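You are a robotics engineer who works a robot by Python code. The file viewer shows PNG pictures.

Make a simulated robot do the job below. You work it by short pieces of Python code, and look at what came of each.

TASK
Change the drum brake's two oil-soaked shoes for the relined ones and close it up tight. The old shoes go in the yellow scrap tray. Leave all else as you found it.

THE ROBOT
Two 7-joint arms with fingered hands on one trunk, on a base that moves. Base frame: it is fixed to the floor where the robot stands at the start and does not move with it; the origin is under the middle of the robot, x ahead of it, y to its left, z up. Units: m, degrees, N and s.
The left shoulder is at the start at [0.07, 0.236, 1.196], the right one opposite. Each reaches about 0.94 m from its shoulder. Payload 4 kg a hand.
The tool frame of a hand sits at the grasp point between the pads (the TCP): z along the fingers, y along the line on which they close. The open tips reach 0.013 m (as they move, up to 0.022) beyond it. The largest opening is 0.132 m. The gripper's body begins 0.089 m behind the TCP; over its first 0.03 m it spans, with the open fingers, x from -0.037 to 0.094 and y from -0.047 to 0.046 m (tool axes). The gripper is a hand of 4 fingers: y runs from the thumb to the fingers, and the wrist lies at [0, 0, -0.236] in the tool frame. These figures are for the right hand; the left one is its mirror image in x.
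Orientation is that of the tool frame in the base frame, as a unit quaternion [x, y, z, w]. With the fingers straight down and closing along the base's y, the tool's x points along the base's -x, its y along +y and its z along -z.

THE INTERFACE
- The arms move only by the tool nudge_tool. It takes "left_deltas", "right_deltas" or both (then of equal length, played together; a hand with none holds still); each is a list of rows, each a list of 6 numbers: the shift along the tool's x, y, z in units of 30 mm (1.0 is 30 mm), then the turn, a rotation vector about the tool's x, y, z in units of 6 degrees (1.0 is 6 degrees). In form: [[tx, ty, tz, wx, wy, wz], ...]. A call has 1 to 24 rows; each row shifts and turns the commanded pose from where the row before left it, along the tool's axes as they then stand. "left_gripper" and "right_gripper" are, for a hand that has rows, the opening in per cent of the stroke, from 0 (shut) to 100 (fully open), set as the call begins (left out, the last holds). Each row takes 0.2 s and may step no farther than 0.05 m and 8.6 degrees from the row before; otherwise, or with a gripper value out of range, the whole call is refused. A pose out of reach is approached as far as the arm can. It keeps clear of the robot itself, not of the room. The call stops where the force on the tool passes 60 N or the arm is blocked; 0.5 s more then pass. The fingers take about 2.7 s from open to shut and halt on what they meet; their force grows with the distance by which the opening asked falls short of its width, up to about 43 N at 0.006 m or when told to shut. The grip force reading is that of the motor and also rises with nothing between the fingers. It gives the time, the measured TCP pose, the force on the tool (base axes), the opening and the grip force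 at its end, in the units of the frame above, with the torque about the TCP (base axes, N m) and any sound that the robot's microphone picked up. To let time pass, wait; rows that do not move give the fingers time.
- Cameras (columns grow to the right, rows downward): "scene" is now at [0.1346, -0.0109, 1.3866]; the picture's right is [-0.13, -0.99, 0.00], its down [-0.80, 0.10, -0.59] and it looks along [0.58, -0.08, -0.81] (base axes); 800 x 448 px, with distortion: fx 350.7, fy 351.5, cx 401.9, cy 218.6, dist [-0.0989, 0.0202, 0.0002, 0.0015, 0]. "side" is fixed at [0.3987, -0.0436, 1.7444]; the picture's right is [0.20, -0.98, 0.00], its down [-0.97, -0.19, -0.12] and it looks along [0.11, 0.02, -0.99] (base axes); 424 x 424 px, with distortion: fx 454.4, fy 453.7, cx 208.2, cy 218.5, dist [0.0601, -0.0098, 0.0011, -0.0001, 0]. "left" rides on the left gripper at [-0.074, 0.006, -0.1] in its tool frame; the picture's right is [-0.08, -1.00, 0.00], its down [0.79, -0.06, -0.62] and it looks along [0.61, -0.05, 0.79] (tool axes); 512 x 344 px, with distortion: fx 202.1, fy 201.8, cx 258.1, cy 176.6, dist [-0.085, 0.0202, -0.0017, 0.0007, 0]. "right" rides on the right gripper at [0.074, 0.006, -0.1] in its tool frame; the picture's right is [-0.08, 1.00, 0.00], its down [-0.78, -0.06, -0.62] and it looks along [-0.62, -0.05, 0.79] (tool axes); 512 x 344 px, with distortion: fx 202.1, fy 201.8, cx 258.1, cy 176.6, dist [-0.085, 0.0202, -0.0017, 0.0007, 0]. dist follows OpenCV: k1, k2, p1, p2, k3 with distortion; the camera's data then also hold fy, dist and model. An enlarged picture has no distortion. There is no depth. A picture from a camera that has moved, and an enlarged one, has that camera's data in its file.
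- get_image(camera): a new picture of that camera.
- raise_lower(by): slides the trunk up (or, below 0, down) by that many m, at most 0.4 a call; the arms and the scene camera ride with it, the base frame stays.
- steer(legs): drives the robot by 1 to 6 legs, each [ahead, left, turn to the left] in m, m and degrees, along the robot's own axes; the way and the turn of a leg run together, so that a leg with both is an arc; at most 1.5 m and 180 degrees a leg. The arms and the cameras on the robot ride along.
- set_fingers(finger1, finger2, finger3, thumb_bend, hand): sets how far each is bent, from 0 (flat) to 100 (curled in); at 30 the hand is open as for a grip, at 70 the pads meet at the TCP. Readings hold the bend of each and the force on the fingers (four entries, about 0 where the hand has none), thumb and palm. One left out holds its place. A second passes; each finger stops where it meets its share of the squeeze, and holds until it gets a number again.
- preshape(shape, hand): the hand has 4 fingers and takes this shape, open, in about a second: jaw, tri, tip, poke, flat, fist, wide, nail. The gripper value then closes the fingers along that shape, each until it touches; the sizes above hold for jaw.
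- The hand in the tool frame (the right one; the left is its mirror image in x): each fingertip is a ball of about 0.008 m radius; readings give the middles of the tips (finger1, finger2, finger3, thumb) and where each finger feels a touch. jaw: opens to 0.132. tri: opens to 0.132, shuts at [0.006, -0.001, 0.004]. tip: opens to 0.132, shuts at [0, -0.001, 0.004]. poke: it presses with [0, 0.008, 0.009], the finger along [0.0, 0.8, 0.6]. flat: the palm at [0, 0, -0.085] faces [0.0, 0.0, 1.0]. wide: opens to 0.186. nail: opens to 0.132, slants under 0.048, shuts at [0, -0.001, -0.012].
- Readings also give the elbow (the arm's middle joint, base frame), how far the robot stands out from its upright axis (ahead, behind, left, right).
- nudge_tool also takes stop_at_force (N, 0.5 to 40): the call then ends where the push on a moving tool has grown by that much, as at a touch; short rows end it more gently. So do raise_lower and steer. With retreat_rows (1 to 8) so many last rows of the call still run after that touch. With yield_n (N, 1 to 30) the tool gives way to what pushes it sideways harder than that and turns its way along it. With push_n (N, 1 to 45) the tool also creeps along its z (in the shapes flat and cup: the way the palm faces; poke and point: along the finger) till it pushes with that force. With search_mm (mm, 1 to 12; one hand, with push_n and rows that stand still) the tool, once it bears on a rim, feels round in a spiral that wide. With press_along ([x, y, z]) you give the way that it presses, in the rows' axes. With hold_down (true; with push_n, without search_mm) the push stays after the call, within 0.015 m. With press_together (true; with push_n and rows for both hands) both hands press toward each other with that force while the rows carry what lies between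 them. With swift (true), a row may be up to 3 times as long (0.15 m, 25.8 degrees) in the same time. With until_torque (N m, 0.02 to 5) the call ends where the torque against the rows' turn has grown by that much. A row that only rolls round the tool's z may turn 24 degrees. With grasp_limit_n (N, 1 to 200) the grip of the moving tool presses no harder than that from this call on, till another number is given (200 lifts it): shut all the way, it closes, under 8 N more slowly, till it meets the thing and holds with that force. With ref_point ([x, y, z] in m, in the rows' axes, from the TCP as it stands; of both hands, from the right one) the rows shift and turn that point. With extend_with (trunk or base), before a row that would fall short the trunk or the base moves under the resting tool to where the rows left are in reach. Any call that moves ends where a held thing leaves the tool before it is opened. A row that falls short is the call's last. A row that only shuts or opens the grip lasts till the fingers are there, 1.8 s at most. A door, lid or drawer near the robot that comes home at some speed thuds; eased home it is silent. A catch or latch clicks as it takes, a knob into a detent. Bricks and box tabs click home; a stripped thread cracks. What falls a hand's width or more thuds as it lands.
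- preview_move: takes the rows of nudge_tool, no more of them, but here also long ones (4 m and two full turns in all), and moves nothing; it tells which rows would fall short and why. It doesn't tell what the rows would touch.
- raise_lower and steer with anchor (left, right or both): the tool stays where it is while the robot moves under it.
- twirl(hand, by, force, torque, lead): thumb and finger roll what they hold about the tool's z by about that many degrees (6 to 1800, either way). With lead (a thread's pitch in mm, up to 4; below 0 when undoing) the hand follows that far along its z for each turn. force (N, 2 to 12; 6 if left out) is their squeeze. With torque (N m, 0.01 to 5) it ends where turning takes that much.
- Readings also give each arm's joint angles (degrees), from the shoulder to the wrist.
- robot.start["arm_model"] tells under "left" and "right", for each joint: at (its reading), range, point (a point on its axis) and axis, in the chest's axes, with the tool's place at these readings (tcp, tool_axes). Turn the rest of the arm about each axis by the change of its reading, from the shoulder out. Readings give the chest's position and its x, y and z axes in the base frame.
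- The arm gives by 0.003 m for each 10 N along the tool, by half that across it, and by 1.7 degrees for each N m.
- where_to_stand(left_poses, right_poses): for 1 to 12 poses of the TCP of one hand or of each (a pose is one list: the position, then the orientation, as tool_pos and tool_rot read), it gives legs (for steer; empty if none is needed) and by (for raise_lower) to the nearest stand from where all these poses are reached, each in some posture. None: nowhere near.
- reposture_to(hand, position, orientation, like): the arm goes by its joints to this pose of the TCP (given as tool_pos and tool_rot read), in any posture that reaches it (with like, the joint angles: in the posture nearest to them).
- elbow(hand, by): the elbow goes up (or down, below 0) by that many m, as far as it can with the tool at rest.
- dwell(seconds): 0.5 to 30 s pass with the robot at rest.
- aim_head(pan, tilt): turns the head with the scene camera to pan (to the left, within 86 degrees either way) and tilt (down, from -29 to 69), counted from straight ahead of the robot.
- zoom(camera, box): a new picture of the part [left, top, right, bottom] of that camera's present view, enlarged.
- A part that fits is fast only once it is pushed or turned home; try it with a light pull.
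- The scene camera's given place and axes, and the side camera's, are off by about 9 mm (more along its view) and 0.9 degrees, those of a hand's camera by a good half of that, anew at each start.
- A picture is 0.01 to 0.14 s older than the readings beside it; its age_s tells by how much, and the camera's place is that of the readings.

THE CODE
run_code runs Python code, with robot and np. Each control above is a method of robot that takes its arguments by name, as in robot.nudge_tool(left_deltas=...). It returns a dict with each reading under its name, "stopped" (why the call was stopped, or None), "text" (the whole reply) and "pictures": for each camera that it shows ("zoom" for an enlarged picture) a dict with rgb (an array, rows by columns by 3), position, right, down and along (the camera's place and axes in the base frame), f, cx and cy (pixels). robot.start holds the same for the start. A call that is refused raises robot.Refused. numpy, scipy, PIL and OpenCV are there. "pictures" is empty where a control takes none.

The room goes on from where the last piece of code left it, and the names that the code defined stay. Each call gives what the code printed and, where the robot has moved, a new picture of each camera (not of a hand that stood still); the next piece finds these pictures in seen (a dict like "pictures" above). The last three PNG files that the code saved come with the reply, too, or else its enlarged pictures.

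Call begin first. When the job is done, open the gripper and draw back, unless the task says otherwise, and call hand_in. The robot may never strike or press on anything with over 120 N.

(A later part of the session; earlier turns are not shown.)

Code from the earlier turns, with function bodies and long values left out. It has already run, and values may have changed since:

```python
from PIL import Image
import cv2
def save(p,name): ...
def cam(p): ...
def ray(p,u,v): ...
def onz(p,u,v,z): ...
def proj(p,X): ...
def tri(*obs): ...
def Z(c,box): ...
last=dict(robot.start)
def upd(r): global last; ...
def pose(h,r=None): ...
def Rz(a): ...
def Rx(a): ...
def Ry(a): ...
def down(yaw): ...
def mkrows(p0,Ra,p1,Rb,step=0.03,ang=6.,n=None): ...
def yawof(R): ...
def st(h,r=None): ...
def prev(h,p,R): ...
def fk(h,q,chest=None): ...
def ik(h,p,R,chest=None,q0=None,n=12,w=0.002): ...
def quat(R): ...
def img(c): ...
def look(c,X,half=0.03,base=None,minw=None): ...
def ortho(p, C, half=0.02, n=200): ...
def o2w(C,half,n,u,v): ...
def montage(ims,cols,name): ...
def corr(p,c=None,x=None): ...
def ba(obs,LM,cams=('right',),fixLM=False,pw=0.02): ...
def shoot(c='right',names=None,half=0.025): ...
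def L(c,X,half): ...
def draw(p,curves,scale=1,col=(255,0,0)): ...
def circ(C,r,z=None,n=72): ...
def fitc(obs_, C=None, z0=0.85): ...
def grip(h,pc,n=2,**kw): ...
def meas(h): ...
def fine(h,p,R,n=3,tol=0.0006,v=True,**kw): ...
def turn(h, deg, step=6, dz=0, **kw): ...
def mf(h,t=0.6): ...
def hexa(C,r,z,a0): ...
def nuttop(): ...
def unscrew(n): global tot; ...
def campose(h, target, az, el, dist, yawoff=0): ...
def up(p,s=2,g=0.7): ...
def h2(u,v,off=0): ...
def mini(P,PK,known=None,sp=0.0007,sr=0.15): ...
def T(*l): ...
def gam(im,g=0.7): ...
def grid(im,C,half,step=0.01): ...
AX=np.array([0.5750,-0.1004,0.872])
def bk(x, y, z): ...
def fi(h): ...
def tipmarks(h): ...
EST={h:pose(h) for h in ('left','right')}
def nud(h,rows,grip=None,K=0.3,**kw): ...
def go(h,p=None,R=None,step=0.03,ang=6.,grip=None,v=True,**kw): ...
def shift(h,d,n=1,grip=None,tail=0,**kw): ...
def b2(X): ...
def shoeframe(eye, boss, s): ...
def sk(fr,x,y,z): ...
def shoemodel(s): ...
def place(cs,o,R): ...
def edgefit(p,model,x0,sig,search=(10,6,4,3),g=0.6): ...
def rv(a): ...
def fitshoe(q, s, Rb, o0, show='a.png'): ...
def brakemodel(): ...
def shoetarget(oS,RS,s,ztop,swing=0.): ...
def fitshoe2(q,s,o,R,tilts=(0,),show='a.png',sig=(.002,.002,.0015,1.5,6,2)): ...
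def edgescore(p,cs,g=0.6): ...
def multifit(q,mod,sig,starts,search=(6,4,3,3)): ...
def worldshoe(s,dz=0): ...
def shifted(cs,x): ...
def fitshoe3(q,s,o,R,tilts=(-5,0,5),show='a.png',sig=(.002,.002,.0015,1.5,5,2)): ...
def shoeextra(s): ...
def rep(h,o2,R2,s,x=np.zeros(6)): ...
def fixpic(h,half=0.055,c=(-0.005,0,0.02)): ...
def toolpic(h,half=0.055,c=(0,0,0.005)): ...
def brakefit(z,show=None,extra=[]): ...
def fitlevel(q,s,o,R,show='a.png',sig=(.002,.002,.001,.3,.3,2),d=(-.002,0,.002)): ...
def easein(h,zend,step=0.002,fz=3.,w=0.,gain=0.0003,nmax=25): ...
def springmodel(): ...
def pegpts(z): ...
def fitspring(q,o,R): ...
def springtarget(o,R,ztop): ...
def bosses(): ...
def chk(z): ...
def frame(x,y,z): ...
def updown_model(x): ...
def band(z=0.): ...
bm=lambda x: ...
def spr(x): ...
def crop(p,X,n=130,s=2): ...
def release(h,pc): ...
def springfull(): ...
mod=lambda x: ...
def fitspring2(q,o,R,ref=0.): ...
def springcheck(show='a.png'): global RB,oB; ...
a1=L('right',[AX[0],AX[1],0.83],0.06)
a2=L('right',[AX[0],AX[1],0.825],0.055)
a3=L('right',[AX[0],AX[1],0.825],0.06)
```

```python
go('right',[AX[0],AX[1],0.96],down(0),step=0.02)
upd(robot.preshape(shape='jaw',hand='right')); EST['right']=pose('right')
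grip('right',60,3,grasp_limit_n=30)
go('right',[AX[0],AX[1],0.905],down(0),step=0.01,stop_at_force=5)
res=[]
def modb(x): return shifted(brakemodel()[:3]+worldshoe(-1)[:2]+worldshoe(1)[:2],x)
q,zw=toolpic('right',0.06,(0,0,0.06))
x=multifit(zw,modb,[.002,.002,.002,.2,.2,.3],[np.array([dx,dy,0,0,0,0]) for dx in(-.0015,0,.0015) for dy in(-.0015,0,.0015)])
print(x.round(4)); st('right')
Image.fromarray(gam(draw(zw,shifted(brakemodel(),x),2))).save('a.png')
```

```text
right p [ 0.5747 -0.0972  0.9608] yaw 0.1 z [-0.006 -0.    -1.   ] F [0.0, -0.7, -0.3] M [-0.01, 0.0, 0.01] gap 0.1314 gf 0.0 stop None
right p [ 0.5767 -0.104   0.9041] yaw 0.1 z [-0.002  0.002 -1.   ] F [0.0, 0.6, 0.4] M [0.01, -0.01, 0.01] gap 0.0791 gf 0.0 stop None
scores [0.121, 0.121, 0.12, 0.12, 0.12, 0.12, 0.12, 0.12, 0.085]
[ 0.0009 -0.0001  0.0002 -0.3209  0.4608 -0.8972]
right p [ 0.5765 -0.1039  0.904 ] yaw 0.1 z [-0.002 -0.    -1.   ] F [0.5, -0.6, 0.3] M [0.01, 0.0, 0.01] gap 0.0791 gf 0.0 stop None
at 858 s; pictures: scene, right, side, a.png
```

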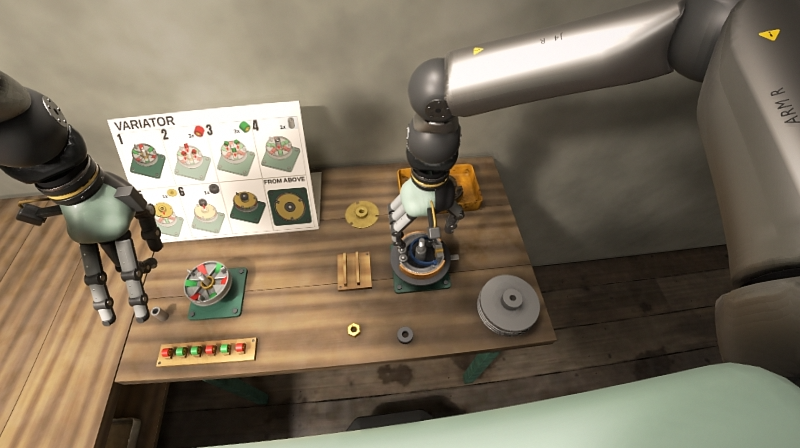

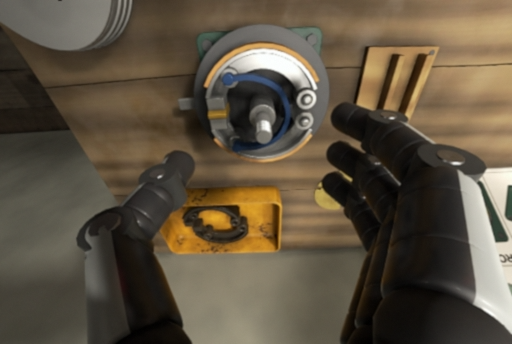

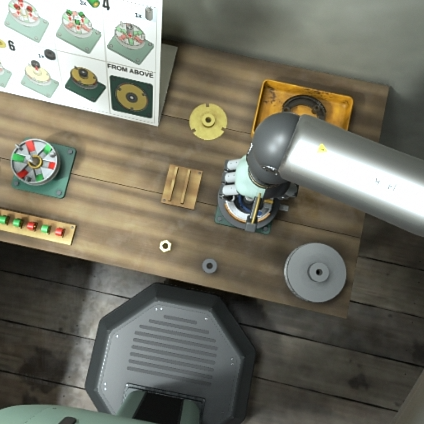

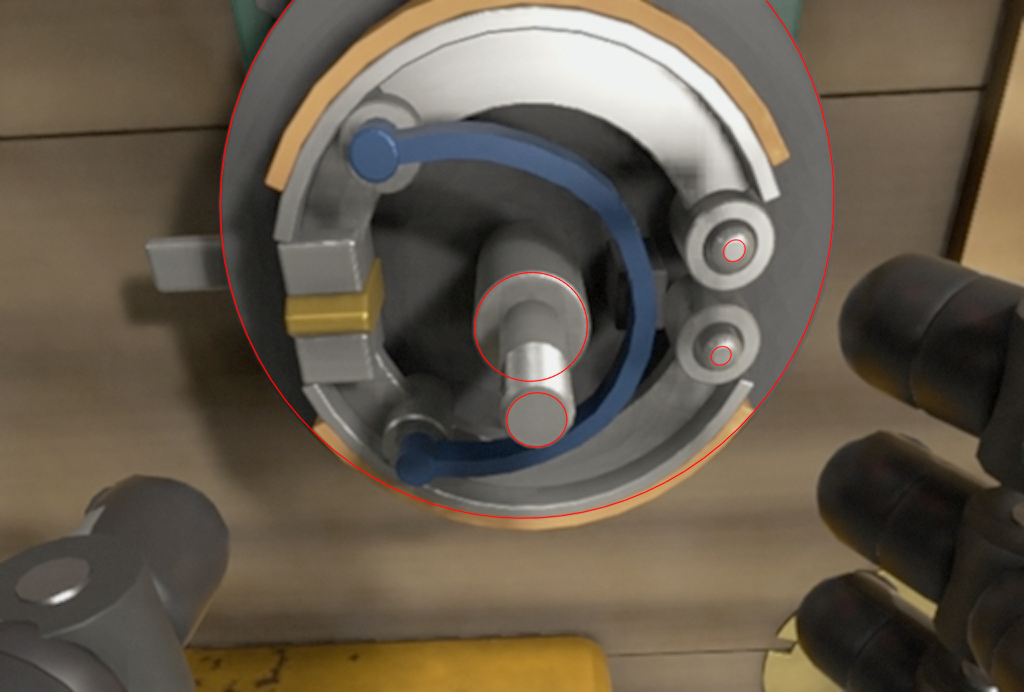

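```python
STUD=AX+x[:3]
go('right',[AX[0],AX[1],0.95],down(0),step=0.02)
go('right',[0.45,-0.267,0.93],down(0),step=0.025)
go('right',[0.45,-0.267,0.86],down(0),step=0.012,stop_at_force=5)
q,zw=toolpic('right',0.06,(0,0,0.05))
def drumm(x):
    C=np.array([0.45,-0.267,0.817])+x[:3]
    return [circ(C,0.020),circ(C,0.006)]
xd=multifit(zw,drumm,[.003,.003,.001],[np.array([dx,dy,0]) for dx in(-.003,0,.003) for dy in(-.003,0,.003)])
print(xd.round(4)); print(last['right_joints'] if 'right_joints' in last else [k for k in last if 'right' in k])
Image.fromarray(gam(draw(zw,drumm(xd)+[circ(np.array([0.45,-0.267,0.797])+xd,0.062)],2))).save('a.png')
```

```text
right p [ 0.5749 -0.1031  0.949 ] yaw 0.1 z [-0.002  0.002 -1.   ] F [0.1, -0.2, 1.0] M [0.01, -0.01, 0.02] gap 0.0791 gf 0.0 stop None
right p [ 0.4494 -0.2688  0.9296] yaw 0.1 z [-0.002  0.002 -1.   ] F [0.4, -0.1, 0.4] M [-0.01, 0.04, -0.01] gap 0.0791 gf 0.0 stop None
right p [ 0.4489 -0.2682  0.8587] yaw 0.1 z [-0.002  0.002 -1.   ] F [1.0, -1.1, 0.2] M [-0.04, -0.01, 0.01] gap 0.0791 gf 0.1 stop None
scores [0.112, 0.112, 0.112, 0.112, 0.112, 0.112, 0.112, 0.111, 0.039]
[ 0.0011 -0.0007 -0.0016]
['right_tool_pos', 'right_tool_rot', 'right_wrist_force', 'right_moment', 'right_finger_gap', 'right_grip_force', 'right_shape', 'right_bend', 'right_finger forces', 'right_fingertips', 'right_joint angles', 'right_elbow', "right joints allow a turn about the tool's z of", 'right_mean force', 'right_touch', 'stopped in row 4 (right hand)', 'stopped in row 6 (right hand)', 'stopped in row 12 (right hand)', 'stopped in row 18 (right hand)', 'stopped in row 13 (right hand)', 'stopped in row 22 (right hand)', 'stopped in row 17 (right hand)', 'stopped in row 3 (right hand)']
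at 865 s; pictures: scene, right, side, a.png
```

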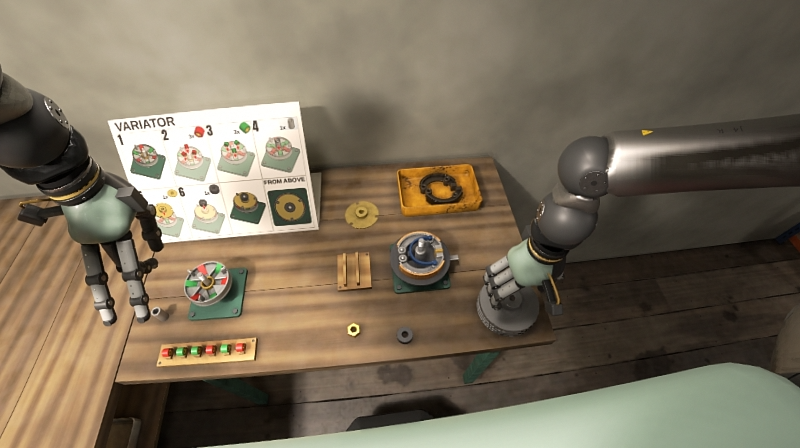

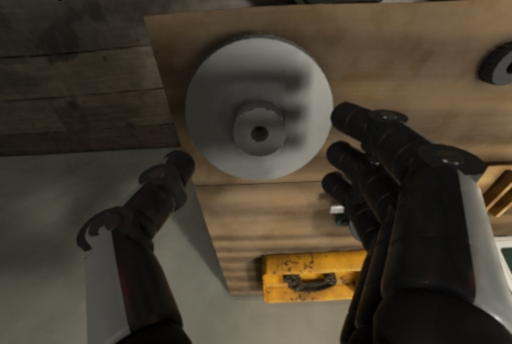

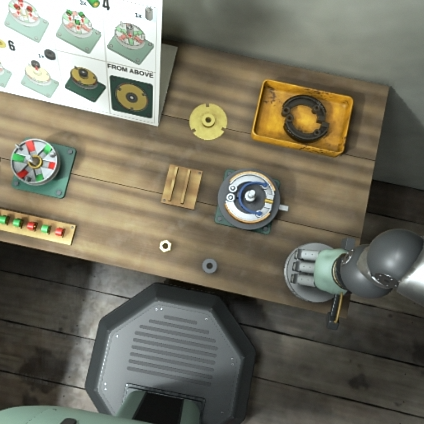

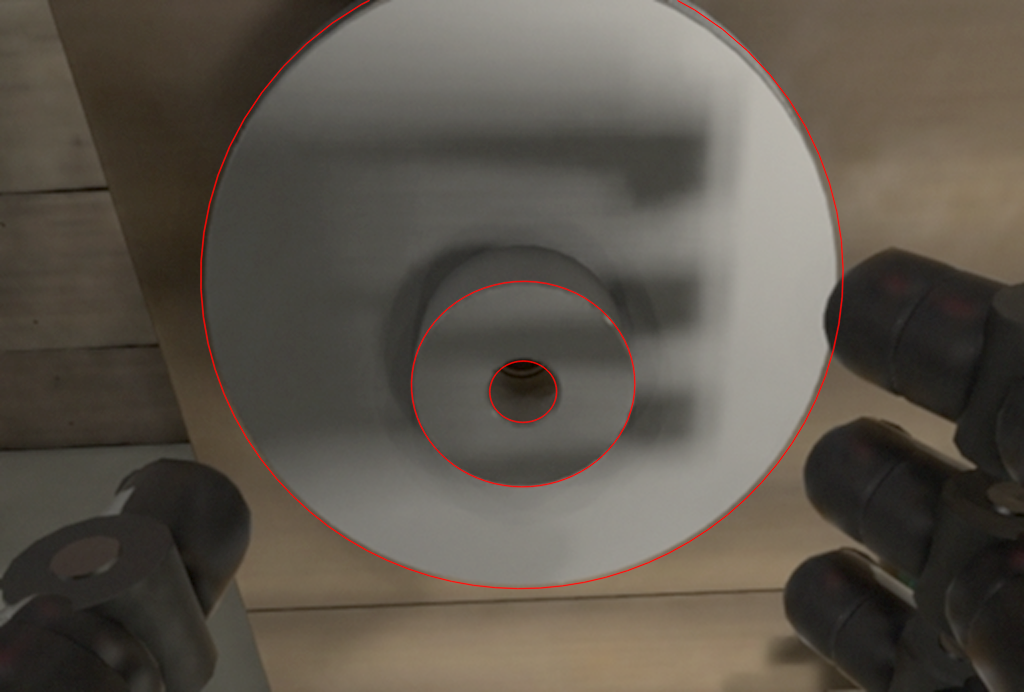

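```python
DC=np.array([0.45,-0.267,0.817])+xd[:3]
grip('right',52,2)
go('right',[DC[0],DC[1]+0.0009,0.83],down(0),step=0.008,stop_at_force=4)
meas('right');meas('right')
go('right',[DC[0],DC[1]+0.0009,0.8125],down(0),step=0.004,stop_at_force=4)
meas('right'); st('right')
q,zw=toolpic('right',0.04,(0,0,0.0))
def hubq(x):
    C=np.array([0,-0.001,-0.004])+x[:3]
    return [circ(C,0.020),circ(C,0.0063)]
xq=multifit(q,hubq,[.003,.003,.001],[np.array([dx,dy,0]) for dx in(-.002,0,.002) for dy in(-.002,0,.002)])
print('hub in tool',(np.array([0,-0.001,-0.004])+xq).round(4))
Image.fromarray(gam(draw(q,hubq(xq),2))).save('a.png')
```

```text
right p [ 0.4512 -0.267   0.8295] yaw -0.3 z [ 0.006 -0.    -1.   ] F [-0.2, 0.5, -0.2] M [-0.01, 0.0, 0.03] gap 0.0681 gf 0.1 stop None
right p [ 0.4523 -0.2686  0.8123] yaw -0.3 z [ 0.006 -0.    -1.   ] F [0.1, -0.2, 0.3] M [0.0, -0.02, 0.0] gap 0.0681 gf 0.0 stop None
right p [ 0.4522 -0.2684  0.8126] yaw -0.3 z [ 0.006 -0.    -1.   ] F [-0.7, 0.4, 0.1] M [0.01, -0.05, 0.02] gap 0.0681 gf 0.0 stop None
scores [0.128, 0.128, 0.128, 0.128, 0.128, 0.127, 0.024, 0.02, 0.018]
hub in tool [ 0.001  -0.0003 -0.0025]
at 872 s; pictures: scene, right, side, a.png
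```

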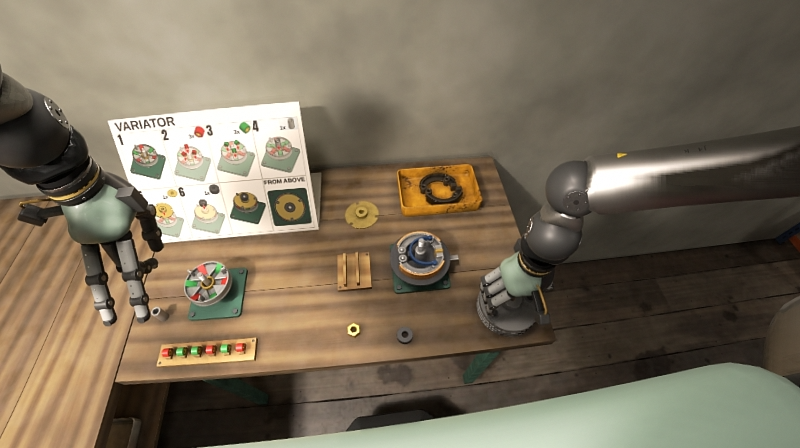

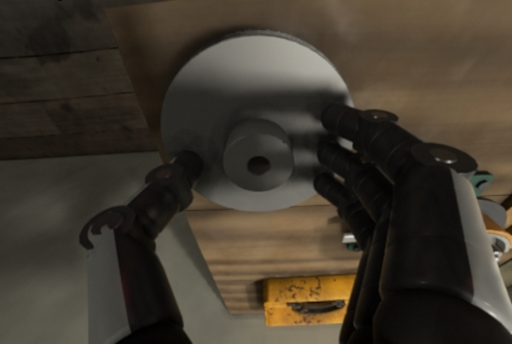

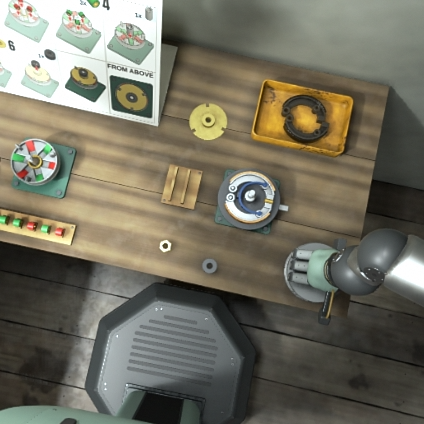

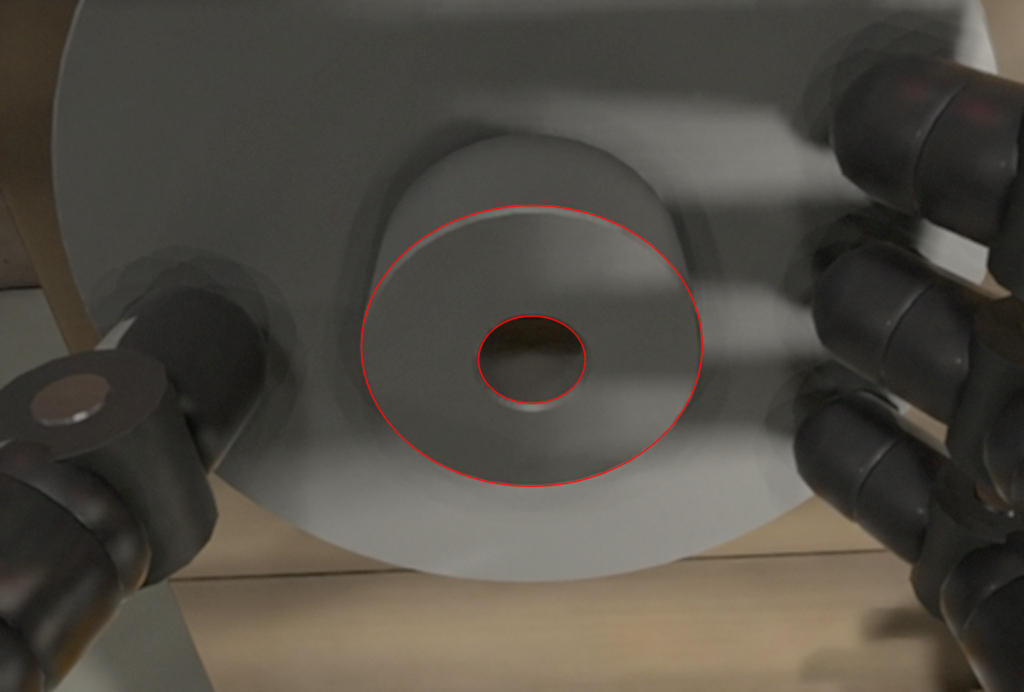

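```python
shift('right',[-0.001,0.0007,-0.001],n=2,stop_at_force=4); meas('right'); st('right')
grip('right',0,8,grasp_limit_n=30); st('right'); fi('right')
print(mf('right',1.5)); st('right'); fi('right')
print(mf('right',1.0)); st('right'); fi('right')
```

```text
right p [ 0.4517 -0.2657  0.8119] yaw -0.3 z [ 0.006 -0.    -1.   ] F [-0.2, -0.1, -0.4] M [0.0, -0.02, 0.05] gap 0.0681 gf 0.0 stop None
right p [ 0.4518 -0.266   0.8115] yaw -0.3 z [ 0.006 -0.    -1.   ] F [0.7, -1.0, 0.2] M [0.05, 0.03, 0.01] gap 0.0243 gf 21.0 stop None
  tips [[-0.0004, 0.024, 0.005], [0.0, -0.0265, 0.0026]] ff [8.5, 6.4, 7.7, 0.0, 18.6, 0.1] touch [[0.0181, 0.0078, 0.0052], [0.0003, 0.0199, 0.0051], [-0.018, 0.0059, 0.005], [0.0004, -0.0204, 0.003]]
[ 0.3  -0.82  0.06]
right p [ 0.4518 -0.266   0.8116] yaw -0.3 z [ 0.004  0.002 -1.   ] F [0.6, -1.2, 0.0] M [0.03, 0.03, 0.06] gap 0.0241 gf 21.2 stop None
  tips [[-0.0004, 0.024, 0.005], [0.0, -0.0265, 0.0026]] ff [8.7, 6.4, 7.6, 0.0, 19.0, 0.0] touch [[0.0182, 0.0085, 0.0047], [0.0003, 0.0178, 0.0043], [-0.0179, 0.006, 0.0047], [0.0001, -0.0211, 0.0035]]
[ 0.21 -0.87 -0.12]
right p [ 0.4518 -0.266   0.8116] yaw -0.3 z [ 0.004  0.002 -1.   ] F [0.1, -1.1, -0.6] M [0.03, 0.06, 0.02] gap 0.0241 gf 21.0 stop None
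  tips [[-0.0004, 0.024, 0.005], [0.0, -0.0265, 0.0026]] ff [8.6, 6.7, 7.6, 0.1, 19.0, 0.0] touch [[0.0181, 0.008, 0.0053], [0.0002, 0.0175, 0.0048], [-0.0174, 0.0065, 0.0051], [0.0003, -0.021, 0.0027]]
at 879 s; pictures: scene, right, side
```

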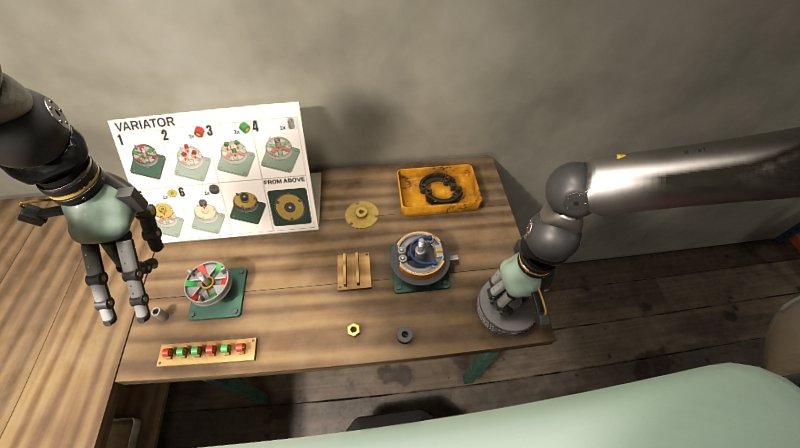

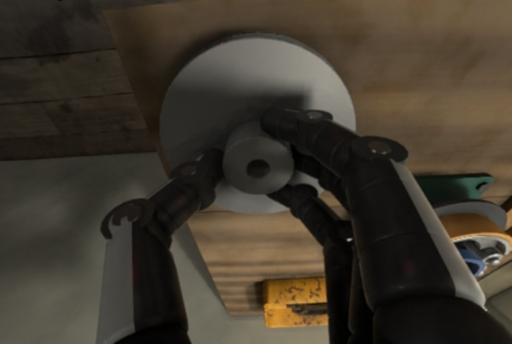

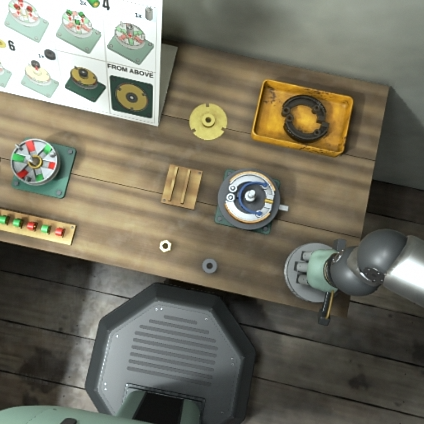

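```python
def drumq(x):
    C=np.array([0,-0.001,-0.004]); R=rv([x[3],x[4],0])
    cs=[circ(np.zeros(3),0.020),circ(np.zeros(3),0.0063),circ(np.array([0,0,0.020]),0.0612)]
    return [c@R.T+C+x[:3] for c in cs]
def drumcheck(name=None):
    q,zw=toolpic('right',0.06,(0,0,0.01))
    x=multifit(q,drumq,[.002,.002,.002,2,2],[np.array([dx,dy,0,0,0]) for dx in(-.001,0.001) for dy in(-.001,.001)])
    print('drum in tool',(np.array([0,-0.001,-0.004])+x[:3]).round(4),x[3:].round(2))
    im=gam(draw(q,drumq(x),2))
    if name: Image.fromarray(im).save(name)
    return x,im
xa,ia=drumcheck()
shift('right',[0,0,0.015],n=5); print(mf('right',1.0)); st('right'); fi('right')
xb,ib=drumcheck()
montage([cv2.resize(i,None,fx=.75,fy=.75) for i in (ia,ib)],2,'a.png')
```

```text
scores [0.115, 0.115, 0.115, 0.114]
drum in tool [ 0.     -0.0007 -0.004 ] [0.52 0.19]
[ 0.23 -0.15 -3.6 ]
right p [ 0.4505 -0.2651  0.8263] yaw -0.3 z [ 0.006 -0.    -1.   ] F [0.0, -0.6, -3.4] M [0.0, 0.04, 0.01] gap 0.024 gf 30.1 stop None
  tips [[-0.0004, 0.024, 0.005], [-0.0003, -0.0264, 0.0031]] ff [11.5, 10.8, 11.3, 0.0, 27.5, 0.1] touch [[0.0186, 0.0083, 0.0047], [-0.0002, 0.0191, 0.0054], [-0.0177, 0.0062, 0.0052], [-0.0005, -0.0199, 0.0028]]
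scores [0.113, 0.113, 0.113, 0.113]
drum in tool [ 0.0003  0.0002 -0.0041] [ 2.02 -0.89]
at 882 s; pictures: scene, right, side, a.png
```

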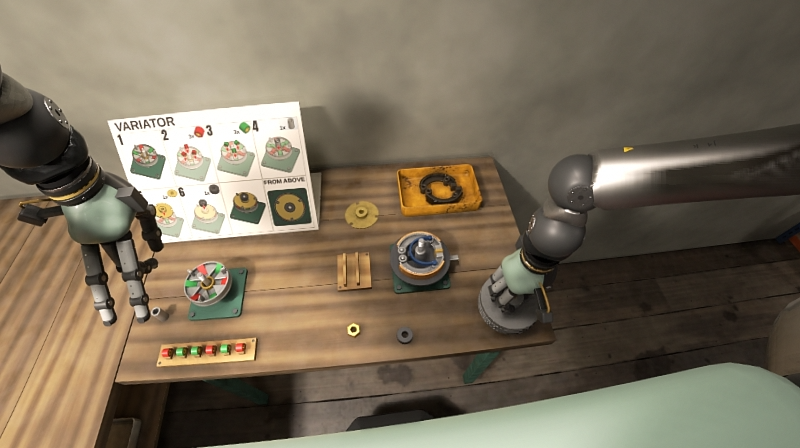

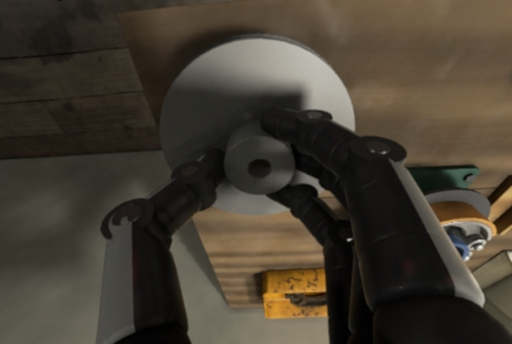

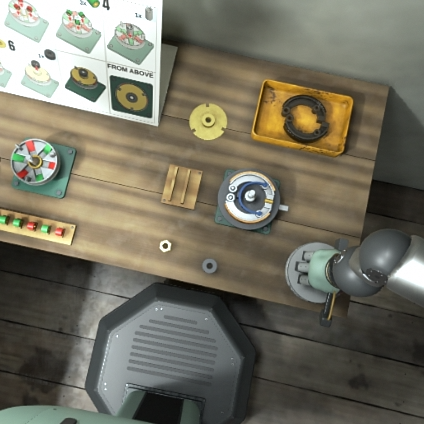

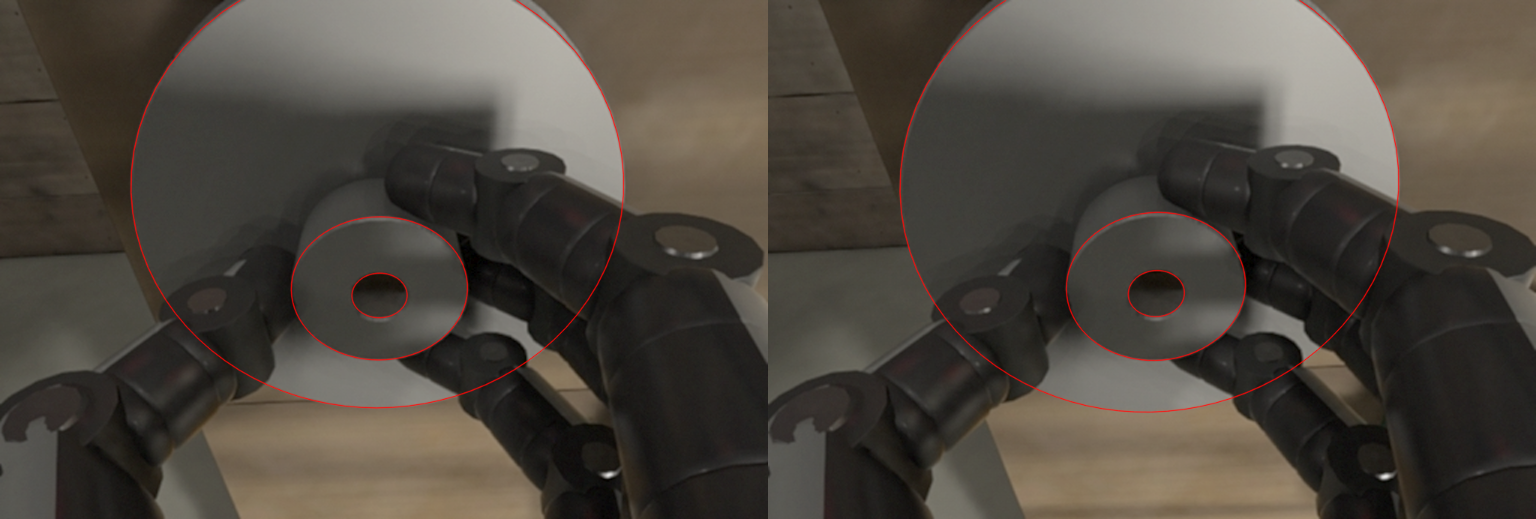

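```python
go('right',[0.451,-0.266,0.965],down(0),step=0.015)
go('right',[STUD[0],STUD[1],0.965],down(0),step=0.015)
print(mf('right',1.0)); fi('right')
xs=[]
for i in range(2):
    xb,ib=drumcheck('a.png'); xs.append(xb)
```

```text
right p [ 0.4507 -0.2666  0.9642] yaw 0.1 z [-0.004 -0.    -1.   ] F [-0.2, 0.8, -3.3] M [-0.01, 0.01, -0.02] gap 0.024 gf 30.1 stop None
right p [ 0.5749 -0.0991  0.9654] yaw 0.2 z [ 0.    -0.004 -1.   ] F [-0.3, -0.1, -3.5] M [0.01, 0.01, 0.01] gap 0.024 gf 29.6 stop None
[ 0.2  -0.08 -3.67]
  tips [[-0.0004, 0.024, 0.005], [-0.0003, -0.0264, 0.0031]] ff [11.8, 11.5, 11.5, 0.0, 27.3, 0.1] touch [[0.0177, 0.0071, 0.0052], [-0.0006, 0.0187, 0.0055], [-0.0179, 0.0056, 0.0053], [-0.0002, -0.0197, 0.0032]]
scores [0.112, 0.112, 0.112, 0.112]
drum in tool [ 0.0001  0.0003 -0.004 ] [ 1.87 -0.2 ]
scores [0.113, 0.113, 0.113, 0.113]
drum in tool [ 0.0001  0.0003 -0.004 ] [ 1.88 -0.18]
at 890 s; pictures: scene, right, side, a.png
```

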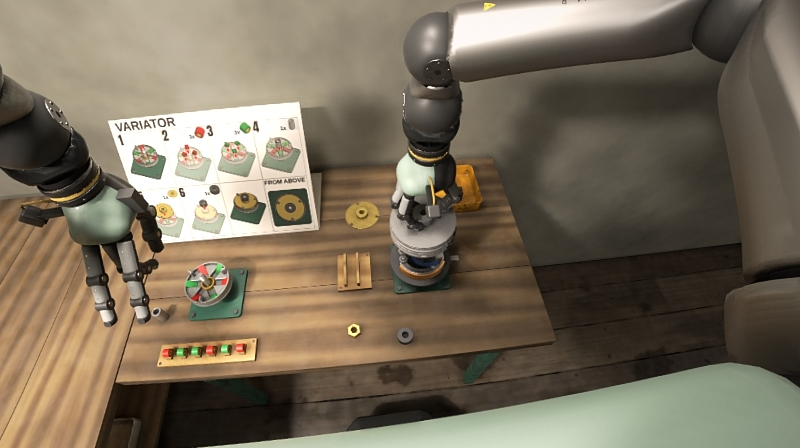

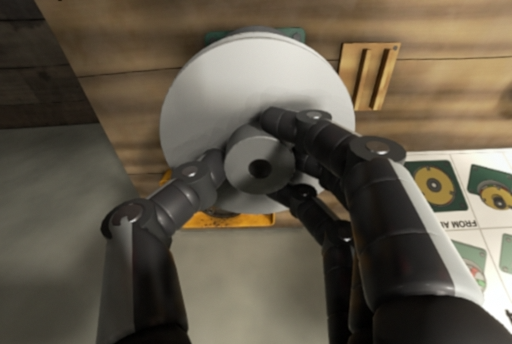

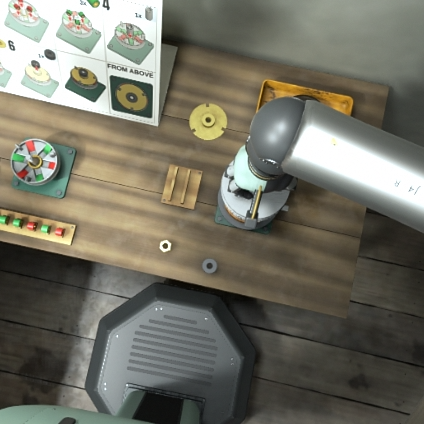

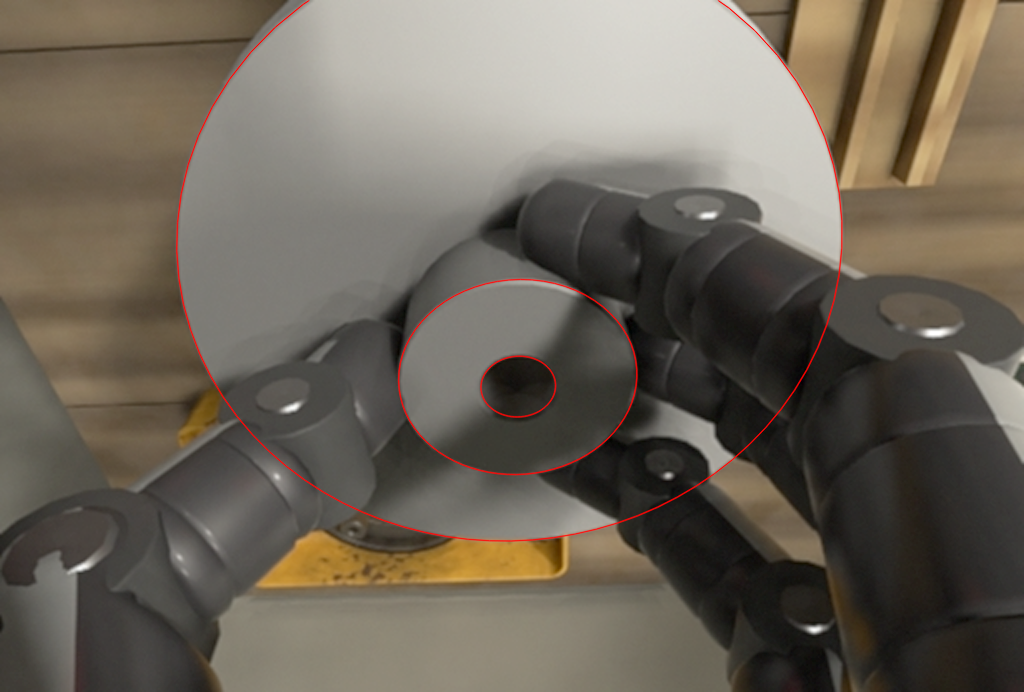

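```python
RD=down(0)@rv([-1.5,0.3,0]); CQ=np.array([0.0001,0.0003,-0.004])
def dpos(zh): return np.array([0.5758,-0.1002,zh])-RD@CQ
go('right',dpos(0.93),RD,step=0.008,stop_at_force=4)
go('right',dpos(0.903),RD,step=0.005,stop_at_force=3)
for i in range(3): meas('right')
print(EST['right'][0], dpos(0.903))
go('right',dpos(0.900),RD,step=0.002,stop_at_force=3)
for i in range(2): meas('right')
print(EST['right'][0], dpos(0.900))
f=easein('right',0.884,step=0.002,fz=2.5,w=3.6)
```

```text
right p [ 0.5759 -0.0995  0.9245] yaw 0.2 z [-0.008   0.022  -0.9997] F [-0.1, 0.5, -3.5] M [-0.01, -0.01, 0.03] gap 0.0235 gf 29.4 stop None
right p [ 0.5742 -0.102   0.8993] yaw 0.2 z [-0.008   0.022  -0.9997] F [-0.1, 0.4, -3.6] M [0.05, 0.02, 0.0] gap 0.0235 gf 30.5 stop None
[ 0.5754 -0.1009  0.8991] [ 0.5759 -0.1004  0.899 ]
right p [ 0.5752 -0.1015  0.8965] yaw 0.2 z [-0.008   0.022  -0.9997] F [0.1, 1.2, -3.4] M [-0.03, -0.03, 0.0] gap 0.0235 gf 30.3 stop None
[ 0.5757 -0.1007  0.8961] [ 0.5759 -0.1004  0.896 ]
[ 0.5751 -0.1015  0.8967] [ 0.  -0.2 -0. ] [0.0, 0.03, -0.02]
[ 0.576  -0.1002  0.8937] [-0.1  0.  -0. ] [0.01, 0.0, 0.03]
[ 0.5749 -0.1011  0.8924] [ 0.1 -0.5 -0.3] [0.01, -0.01, -0.01]
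[ 0.5766 -0.1012  0.8904] [0.2 0.2 0.1] [-0.01, 0.0, 0.01]
[ 0.5763 -0.1004  0.8884] [-0.4  0.5  0.1] [0.01, -0.01, -0.01]
[ 0.5754 -0.1011  0.8862] [-0.5  0.5  0.4] [0.01, 0.01, -0.01]
[ 0.5756 -0.0995  0.883 ] [-0.5  0.5 -0.3] [0.02, -0.02, -0.02]
at 906 s; pictures: scene, right, side
```

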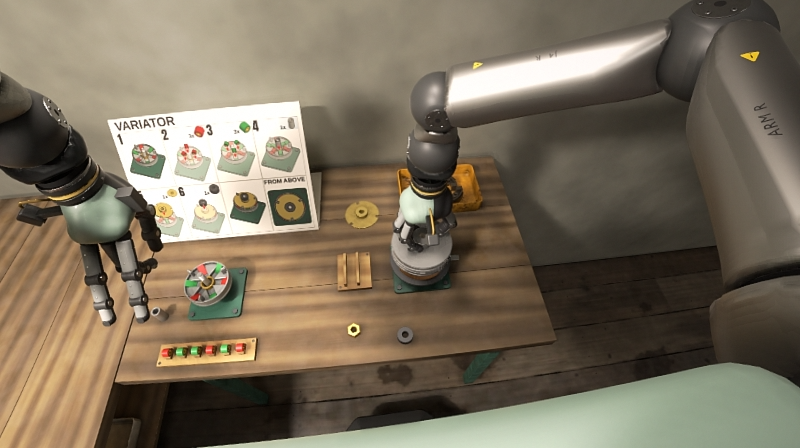

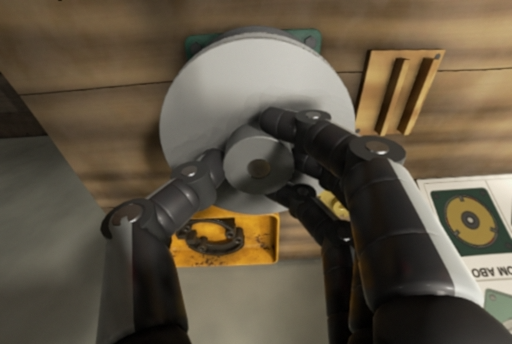

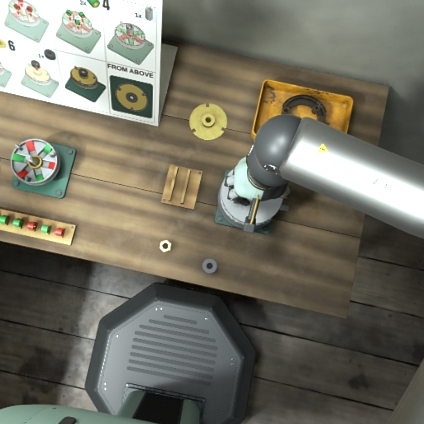

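```python
f=easein('right',0.852,step=0.002,fz=2.5,w=3.6,nmax=30); st('right'); fi('right')
```

```text
[ 0.5756 -0.0995  0.883 ] [-1.   0.2 -0. ] [0.0, 0.04, 0.0]
[ 0.577  -0.1001  0.8814] [ 0.1 -0.1  0.2] [-0.02, 0.0, -0.04]
[ 0.5753 -0.0995  0.8789] [ 0.2 -0.   0. ] [0.01, 0.01, 0.01]
[ 0.5755 -0.1001  0.878 ] [-0.2 -0.1  0.2] [0.01, 0.0, 0.01]
[ 0.577  -0.1005  0.8766] [0.  0.2 0.1] [0.02, -0.01, 0.01]
[ 0.5759 -0.1009  0.8759] [ 0.3  0.1 -0.1] [-0.01, 0.0, -0.01]
[ 0.5748 -0.0998  0.8724] [ 0.2  0.  -0.4] [0.03, 0.0, 0.01]
[ 0.5748 -0.1     0.869 ] [-0.3 -0.4 -0.2] [-0.03, 0.0, -0.01]
[ 0.5754 -0.1005  0.8671] [-0.1 -0.   0. ] [0.0, -0.01, -0.01]
[ 0.5759 -0.0995  0.8676] [ 0.  -0.2 -0.2] [0.01, 0.05, 0.01]
[ 0.5754 -0.1002  0.8623] [0.4 0.2 0. ] [0.02, -0.01, 0.01]
[ 0.5751 -0.1004  0.8623] [2.6 0.6 0.6] [0.01, -0.04, -0.02]
[ 0.575  -0.0992  0.8608] [ 0.5 -1.7 -0. ] [-0.07, -0.03, 0.05]
[ 0.5751 -0.0993  0.8608] [ 0.2 -0.9 -0.3] [-0.04, 0.0, 0.01]
[ 0.5758 -0.0996  0.8607] [ 0.2 -0.  -0. ] [-0.03, 0.06, 0.0]
[ 0.5761 -0.1     0.8581] [-0.  -0.2  0.1] [-0.02, 0.0, 0.0]
[ 0.576  -0.0996  0.8551] [ 0.6 -0.7 -0.3] [-0.02, 0.03, 0.0]
[ 0.5758 -0.0999  0.8551] [-1.4 -0.4  1.8] [-0.01, -0.01, -0.05]
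[ 0.5757 -0.0998  0.8548] [-0.8 -0.3  7.2] [-0.06, -0.01, 0.0]
right p [ 0.5757 -0.0998  0.8548] yaw 0.2 z [-0.006   0.022  -0.9997] F [-1.0, -0.2, 2.9] M [-0.06, -0.01, 0.0] gap 0.024 gf 30.4 stop None
  tips [[0.0004, 0.0245, 0.0037], [-0.0002, -0.0271, 0.0032]] ff [13.7, 12.4, 13.9, 0.0, 28.2, 0.1] touch [[0.0184, 0.0066, 0.0052], [0.0002, 0.0191, 0.0038], [-0.0187, 0.0058, 0.0057], [-0.0003, -0.0217, 0.0035]]
at 930 s; pictures: scene, right, side
```

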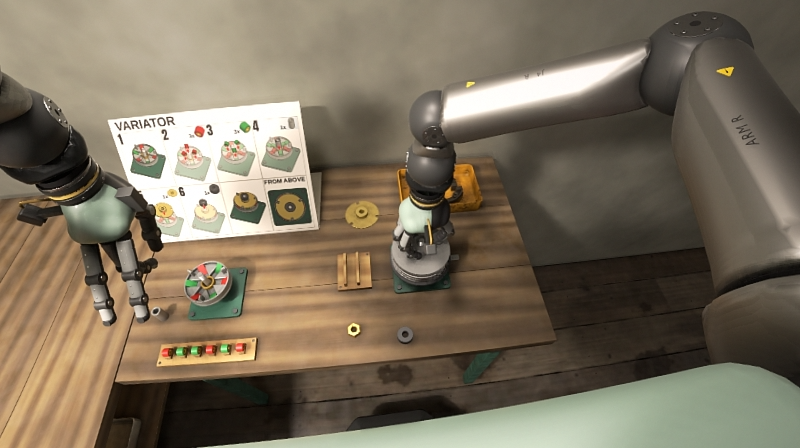

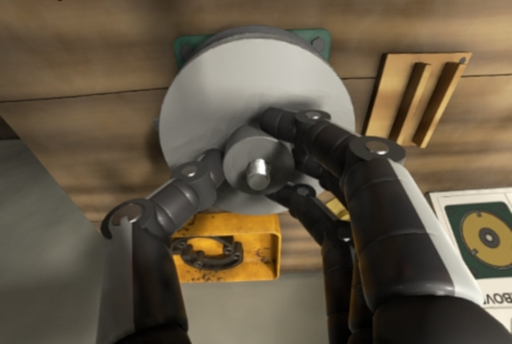

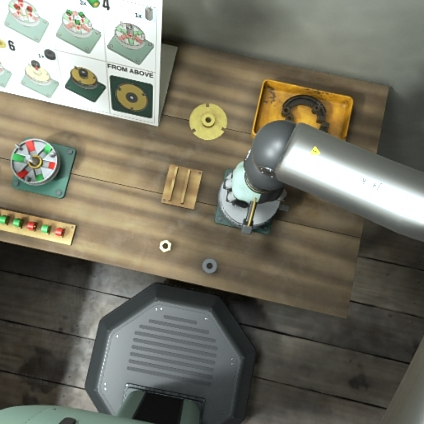

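```python
shift('right',[0,0,0.0005],n=2)
release('right',56); st('right'); fi('right')
shift('right',[0,0,0.03],n=5,stop_at_force=4)
go('right',[STUD[0],STUD[1],0.905],down(0),step=0.01)
q,zw=toolpic('right',0.07,(0,0,0.06))
def drumw(x):
    cs=[circ(STUD,0.020,0.859),circ(STUD,0.0612,0.839)]
    return shifted(cs,x)
xw=multifit(zw,drumw,[.002,.002,.002,1,1,.01],[np.zeros(6)])
print(xw.round(4))
Image.fromarray(gam(draw(zw,drumw(xw)+[circ(STUD,0.0047)],2))).save('a.png')
```

```text
released 0.0742 [0.1, 0.0, 0.0, 0.1, 0.1, 0.0]
right p [ 0.575  -0.1025  0.854 ] yaw 0.2 z [-0.008   0.024  -0.9997] F [0.2, 0.0, 0.7] M [-0.01, 0.03, -0.02] gap 0.0742 gf 0.1 stop None
  tips [[0.0005, 0.0454, 0.0046], [0.0002, -0.0464, 0.0032]] ff [0.1, 0.0, 0.0, 0.1, 0.1, 0.0] touch [[0.0176, 0.0073, 0.0048], [0.0001, 0.0189, 0.0039], [-0.0182, 0.005, 0.0058], [0.0005, -0.0207, 0.0031]]
right p [ 0.5772 -0.1008  0.9044] yaw -0.2 z [ 0.002  0.004 -1.   ] F [-1.0, -0.8, 0.1] M [-0.01, 0.05, 0.02] gap 0.0742 gf 0.0 stop None
scores [0.131]
[ 0.0002  0.0001  0.0004 -0.4701 -0.0937  0.    ]
at 938 s; pictures: scene, right, side, a.png
```

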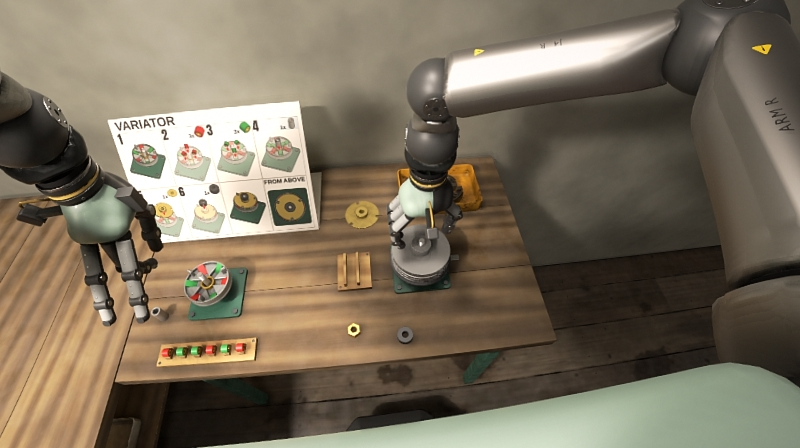

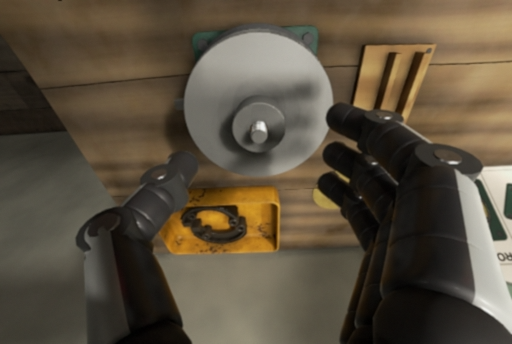

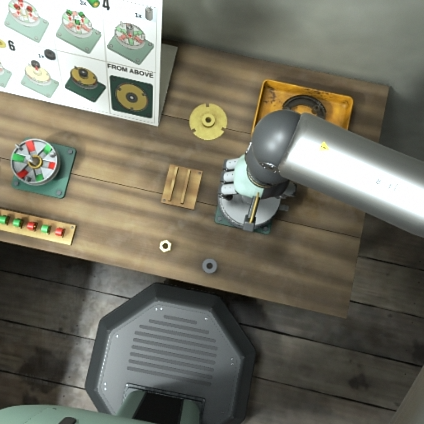

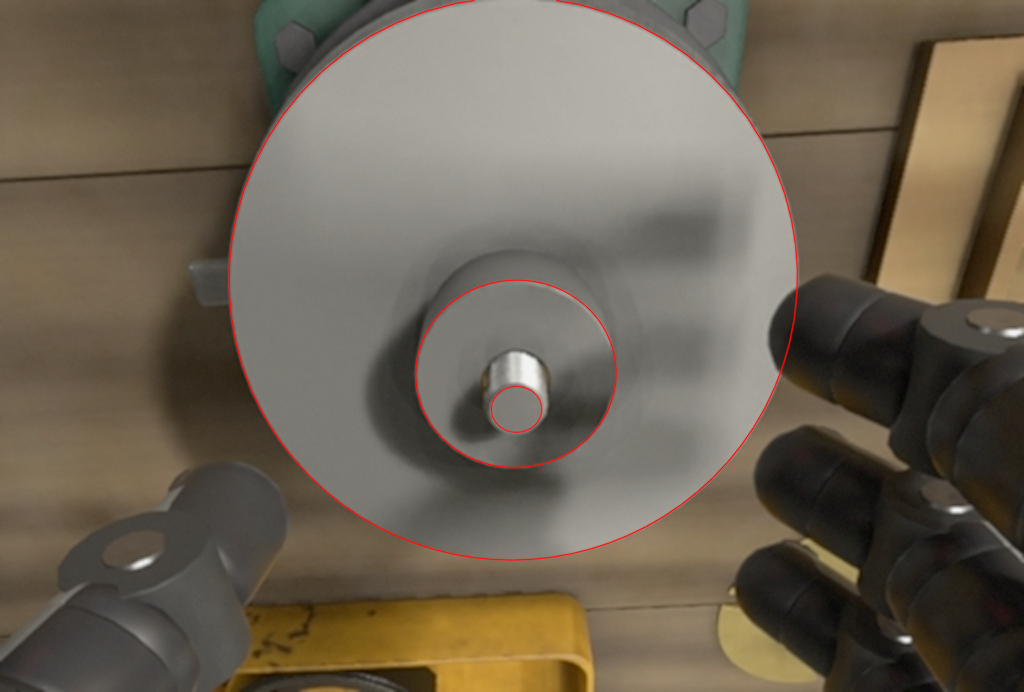

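```python
print(last["right joints allow a turn about the tool's z of"], last['right_joint angles'])
print(prev('right',[0.445,0.055,0.90],down(0)))
print(prev('right',[0.445,0.055,0.774],down(0)))
print(prev('right',[0.445,0.055,0.774],down(60)))
print(prev('right',[STUD[0],STUD[1],0.88],down(177)))
print(prev('right',[STUD[0],STUD[1],0.88],down(-30)))
print([ (j['range']) for j in robot.start['arm_model']['right']['joints']] if 'joints' in robot.start['arm_model']['right'] else robot.start['arm_model']['right'])
```

```text
[100.0, -260.0] [99.6, 25.2, -114.8, 103.7, -67.6, 3.5, 77.5]
every row is in reach
right fingertips at the last pose, as now bent (base frame): [[0.421, 0.099, 0.894], [0.444, 0.1, 0.894], [0.467, 0.1, 0.894], [0.444, 0.008, 0.896]]
every row is in reach
right fingertips at the last pose, as now bent (base frame): [[0.422, 0.099, 0.768], [0.445, 0.1, 0.768], [0.468, 0.1, 0.768], [0.445, 0.008, 0.77]]
every row is in reach
right fingertips at the last pose, as now bent (base frame): [[0.395, 0.057, 0.768], [0.406, 0.077, 0.768], [0.417, 0.097, 0.768], [0.485, 0.031, 0.77]]
every row is in reach
right fingertips at the last pose, as now bent (base frame): [[0.596, -0.146, 0.874], [0.573, -0.145, 0.874], [0.55, -0.144, 0.874], [0.578, -0.053, 0.876]]
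every row is in reach
right fingertips at the last pose, as now bent (base frame): [[0.577, -0.051, 0.874], [0.598, -0.062, 0.874], [0.618, -0.073, 0.874], [0.552, -0.141, 0.876]]
{'at': [-22.44, 142.47, 33.61, 112.91, -66.72, 42.17, 58.26], 'range': [[-66.0, 170.0], [-23.0, 147.0], [-147.0, 147.0], [2.0, 144.0], [-84.0, 84.0], [-115.0, 115.0], [-172.0, 172.0]], 'point': [[0.066, -0.1618, 0.0006], [0.066, -0.235, 0.0006], [0.0973, -0.2985, 0.0771], [0.1985, -0.4327, 0.2555], [0.4173, -0.2653, 0.1957], [0.4624, -0.293, 0.1378], [0.4627, -0.293, 0.0828]], 'axis': [[0.0, -1.0, 0.0004], [-0.9255, 0.0002, 0.3787], [0.3003, -0.6088, 0.7343], [-0.3202, 0.6608, 0.6788], [0.6264, -0.3899, 0.675], [0.5263, 0.8503, 0.0027], [0.0055, -0.0003, -1.0]], 'slides': [False, False, False, False, False, False, False], 'tcp': [0.4637, -0.2931, -0.0985], 'tool_axes': [[-1.0, 0.0003, -0.0055], [0.0003, 1.0, -0.0003], [0.0055, -0.0003, -1.0]]}
at 938 s; pictures: scene, side
```

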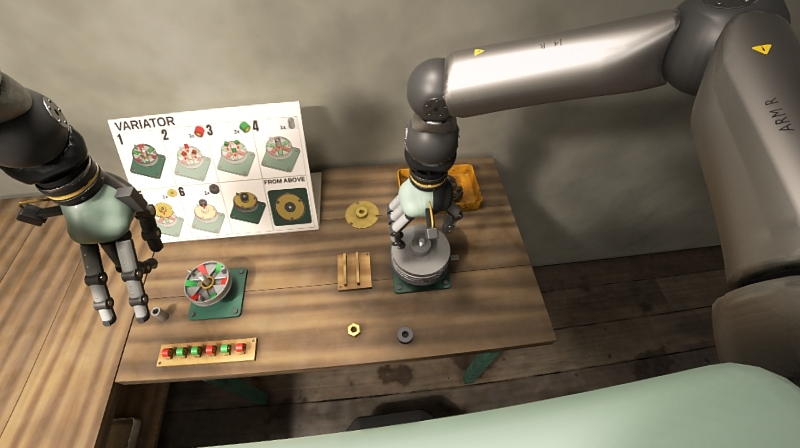

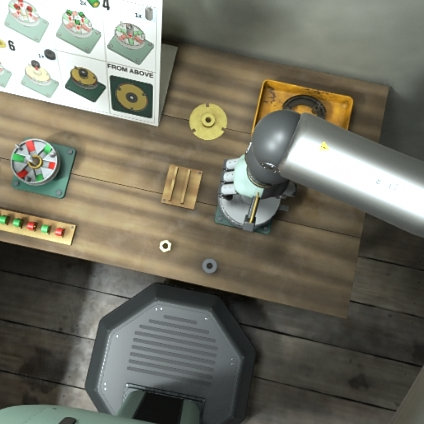

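```python
go('right',[STUD[0],STUD[1],0.93],down(0),step=0.015)
upd(robot.preshape(shape='tip',hand='right')); EST['right']=pose('right')
grip('right',36,4,grasp_limit_n=20)
go('right',[0.445,0.055,0.92],down(0),step=0.025)
go('right',[0.445,0.055,0.81],down(0),step=0.015,stop_at_force=5)
q,zw=toolpic('right',0.03,(0,0,0.037))
def dens(c,n=8): return np.concatenate([np.linspace(c[i],c[i+1],n,endpoint=False) for i in range(len(c)-1)]+[c[-1:]])
def hexsides(C,r,z,a0):
    H=hexa(C,r,z,a0); return [np.linspace(H[i]*0.88+H[i+1]*0.12,H[i]*0.12+H[i+1]*0.88,8) for i in range(6)]
def nutw(x):
    C=np.array([0.4452,0.0543,0.7745])+x[:3]
    return hexsides(C,0.0138,C[2],x[3])+[circ(C,0.006)]
xn=multifit(zw,nutw,[.003,.003,.0007,10],[np.array([dx,dy,0,0]) for dx in(-.002,0,.002) for dy in(-.002,0,.002)],search=(10,6,4,3))
print(xn.round(4))
Image.fromarray(gam(draw(zw,nutw(xn),2))).save('a.png')
```

```text
right p [ 0.5752 -0.0996  0.9282] yaw -0.1 z [ 0.     0.004 -1.   ] F [-0.7, 0.1, 0.7] M [-0.01, 0.0, -0.02] gap 0.0742 gf 0.1 stop None
right p [0.4443 0.0528 0.9211] yaw 0.0 z [ 0.    -0.002 -1.   ] F [0.0, -0.4, 0.5] M [-0.04, -0.02, -0.04] gap 0.0484 gf 0.1 stop None
right p [0.4449 0.0546 0.8118] yaw 0.1 z [ 0.    -0.002 -1.   ] F [0.2, -0.9, 0.5] M [0.02, 0.03, 0.04] gap 0.0484 gf 0.1 stop None
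scores [0.106, 0.106, 0.106, 0.106, 0.106, 0.106, 0.104, 0.091, 0.035]
[-0.0011  0.0011  0.0019  0.3775]
at 950 s; pictures: scene, right, side, a.png
```

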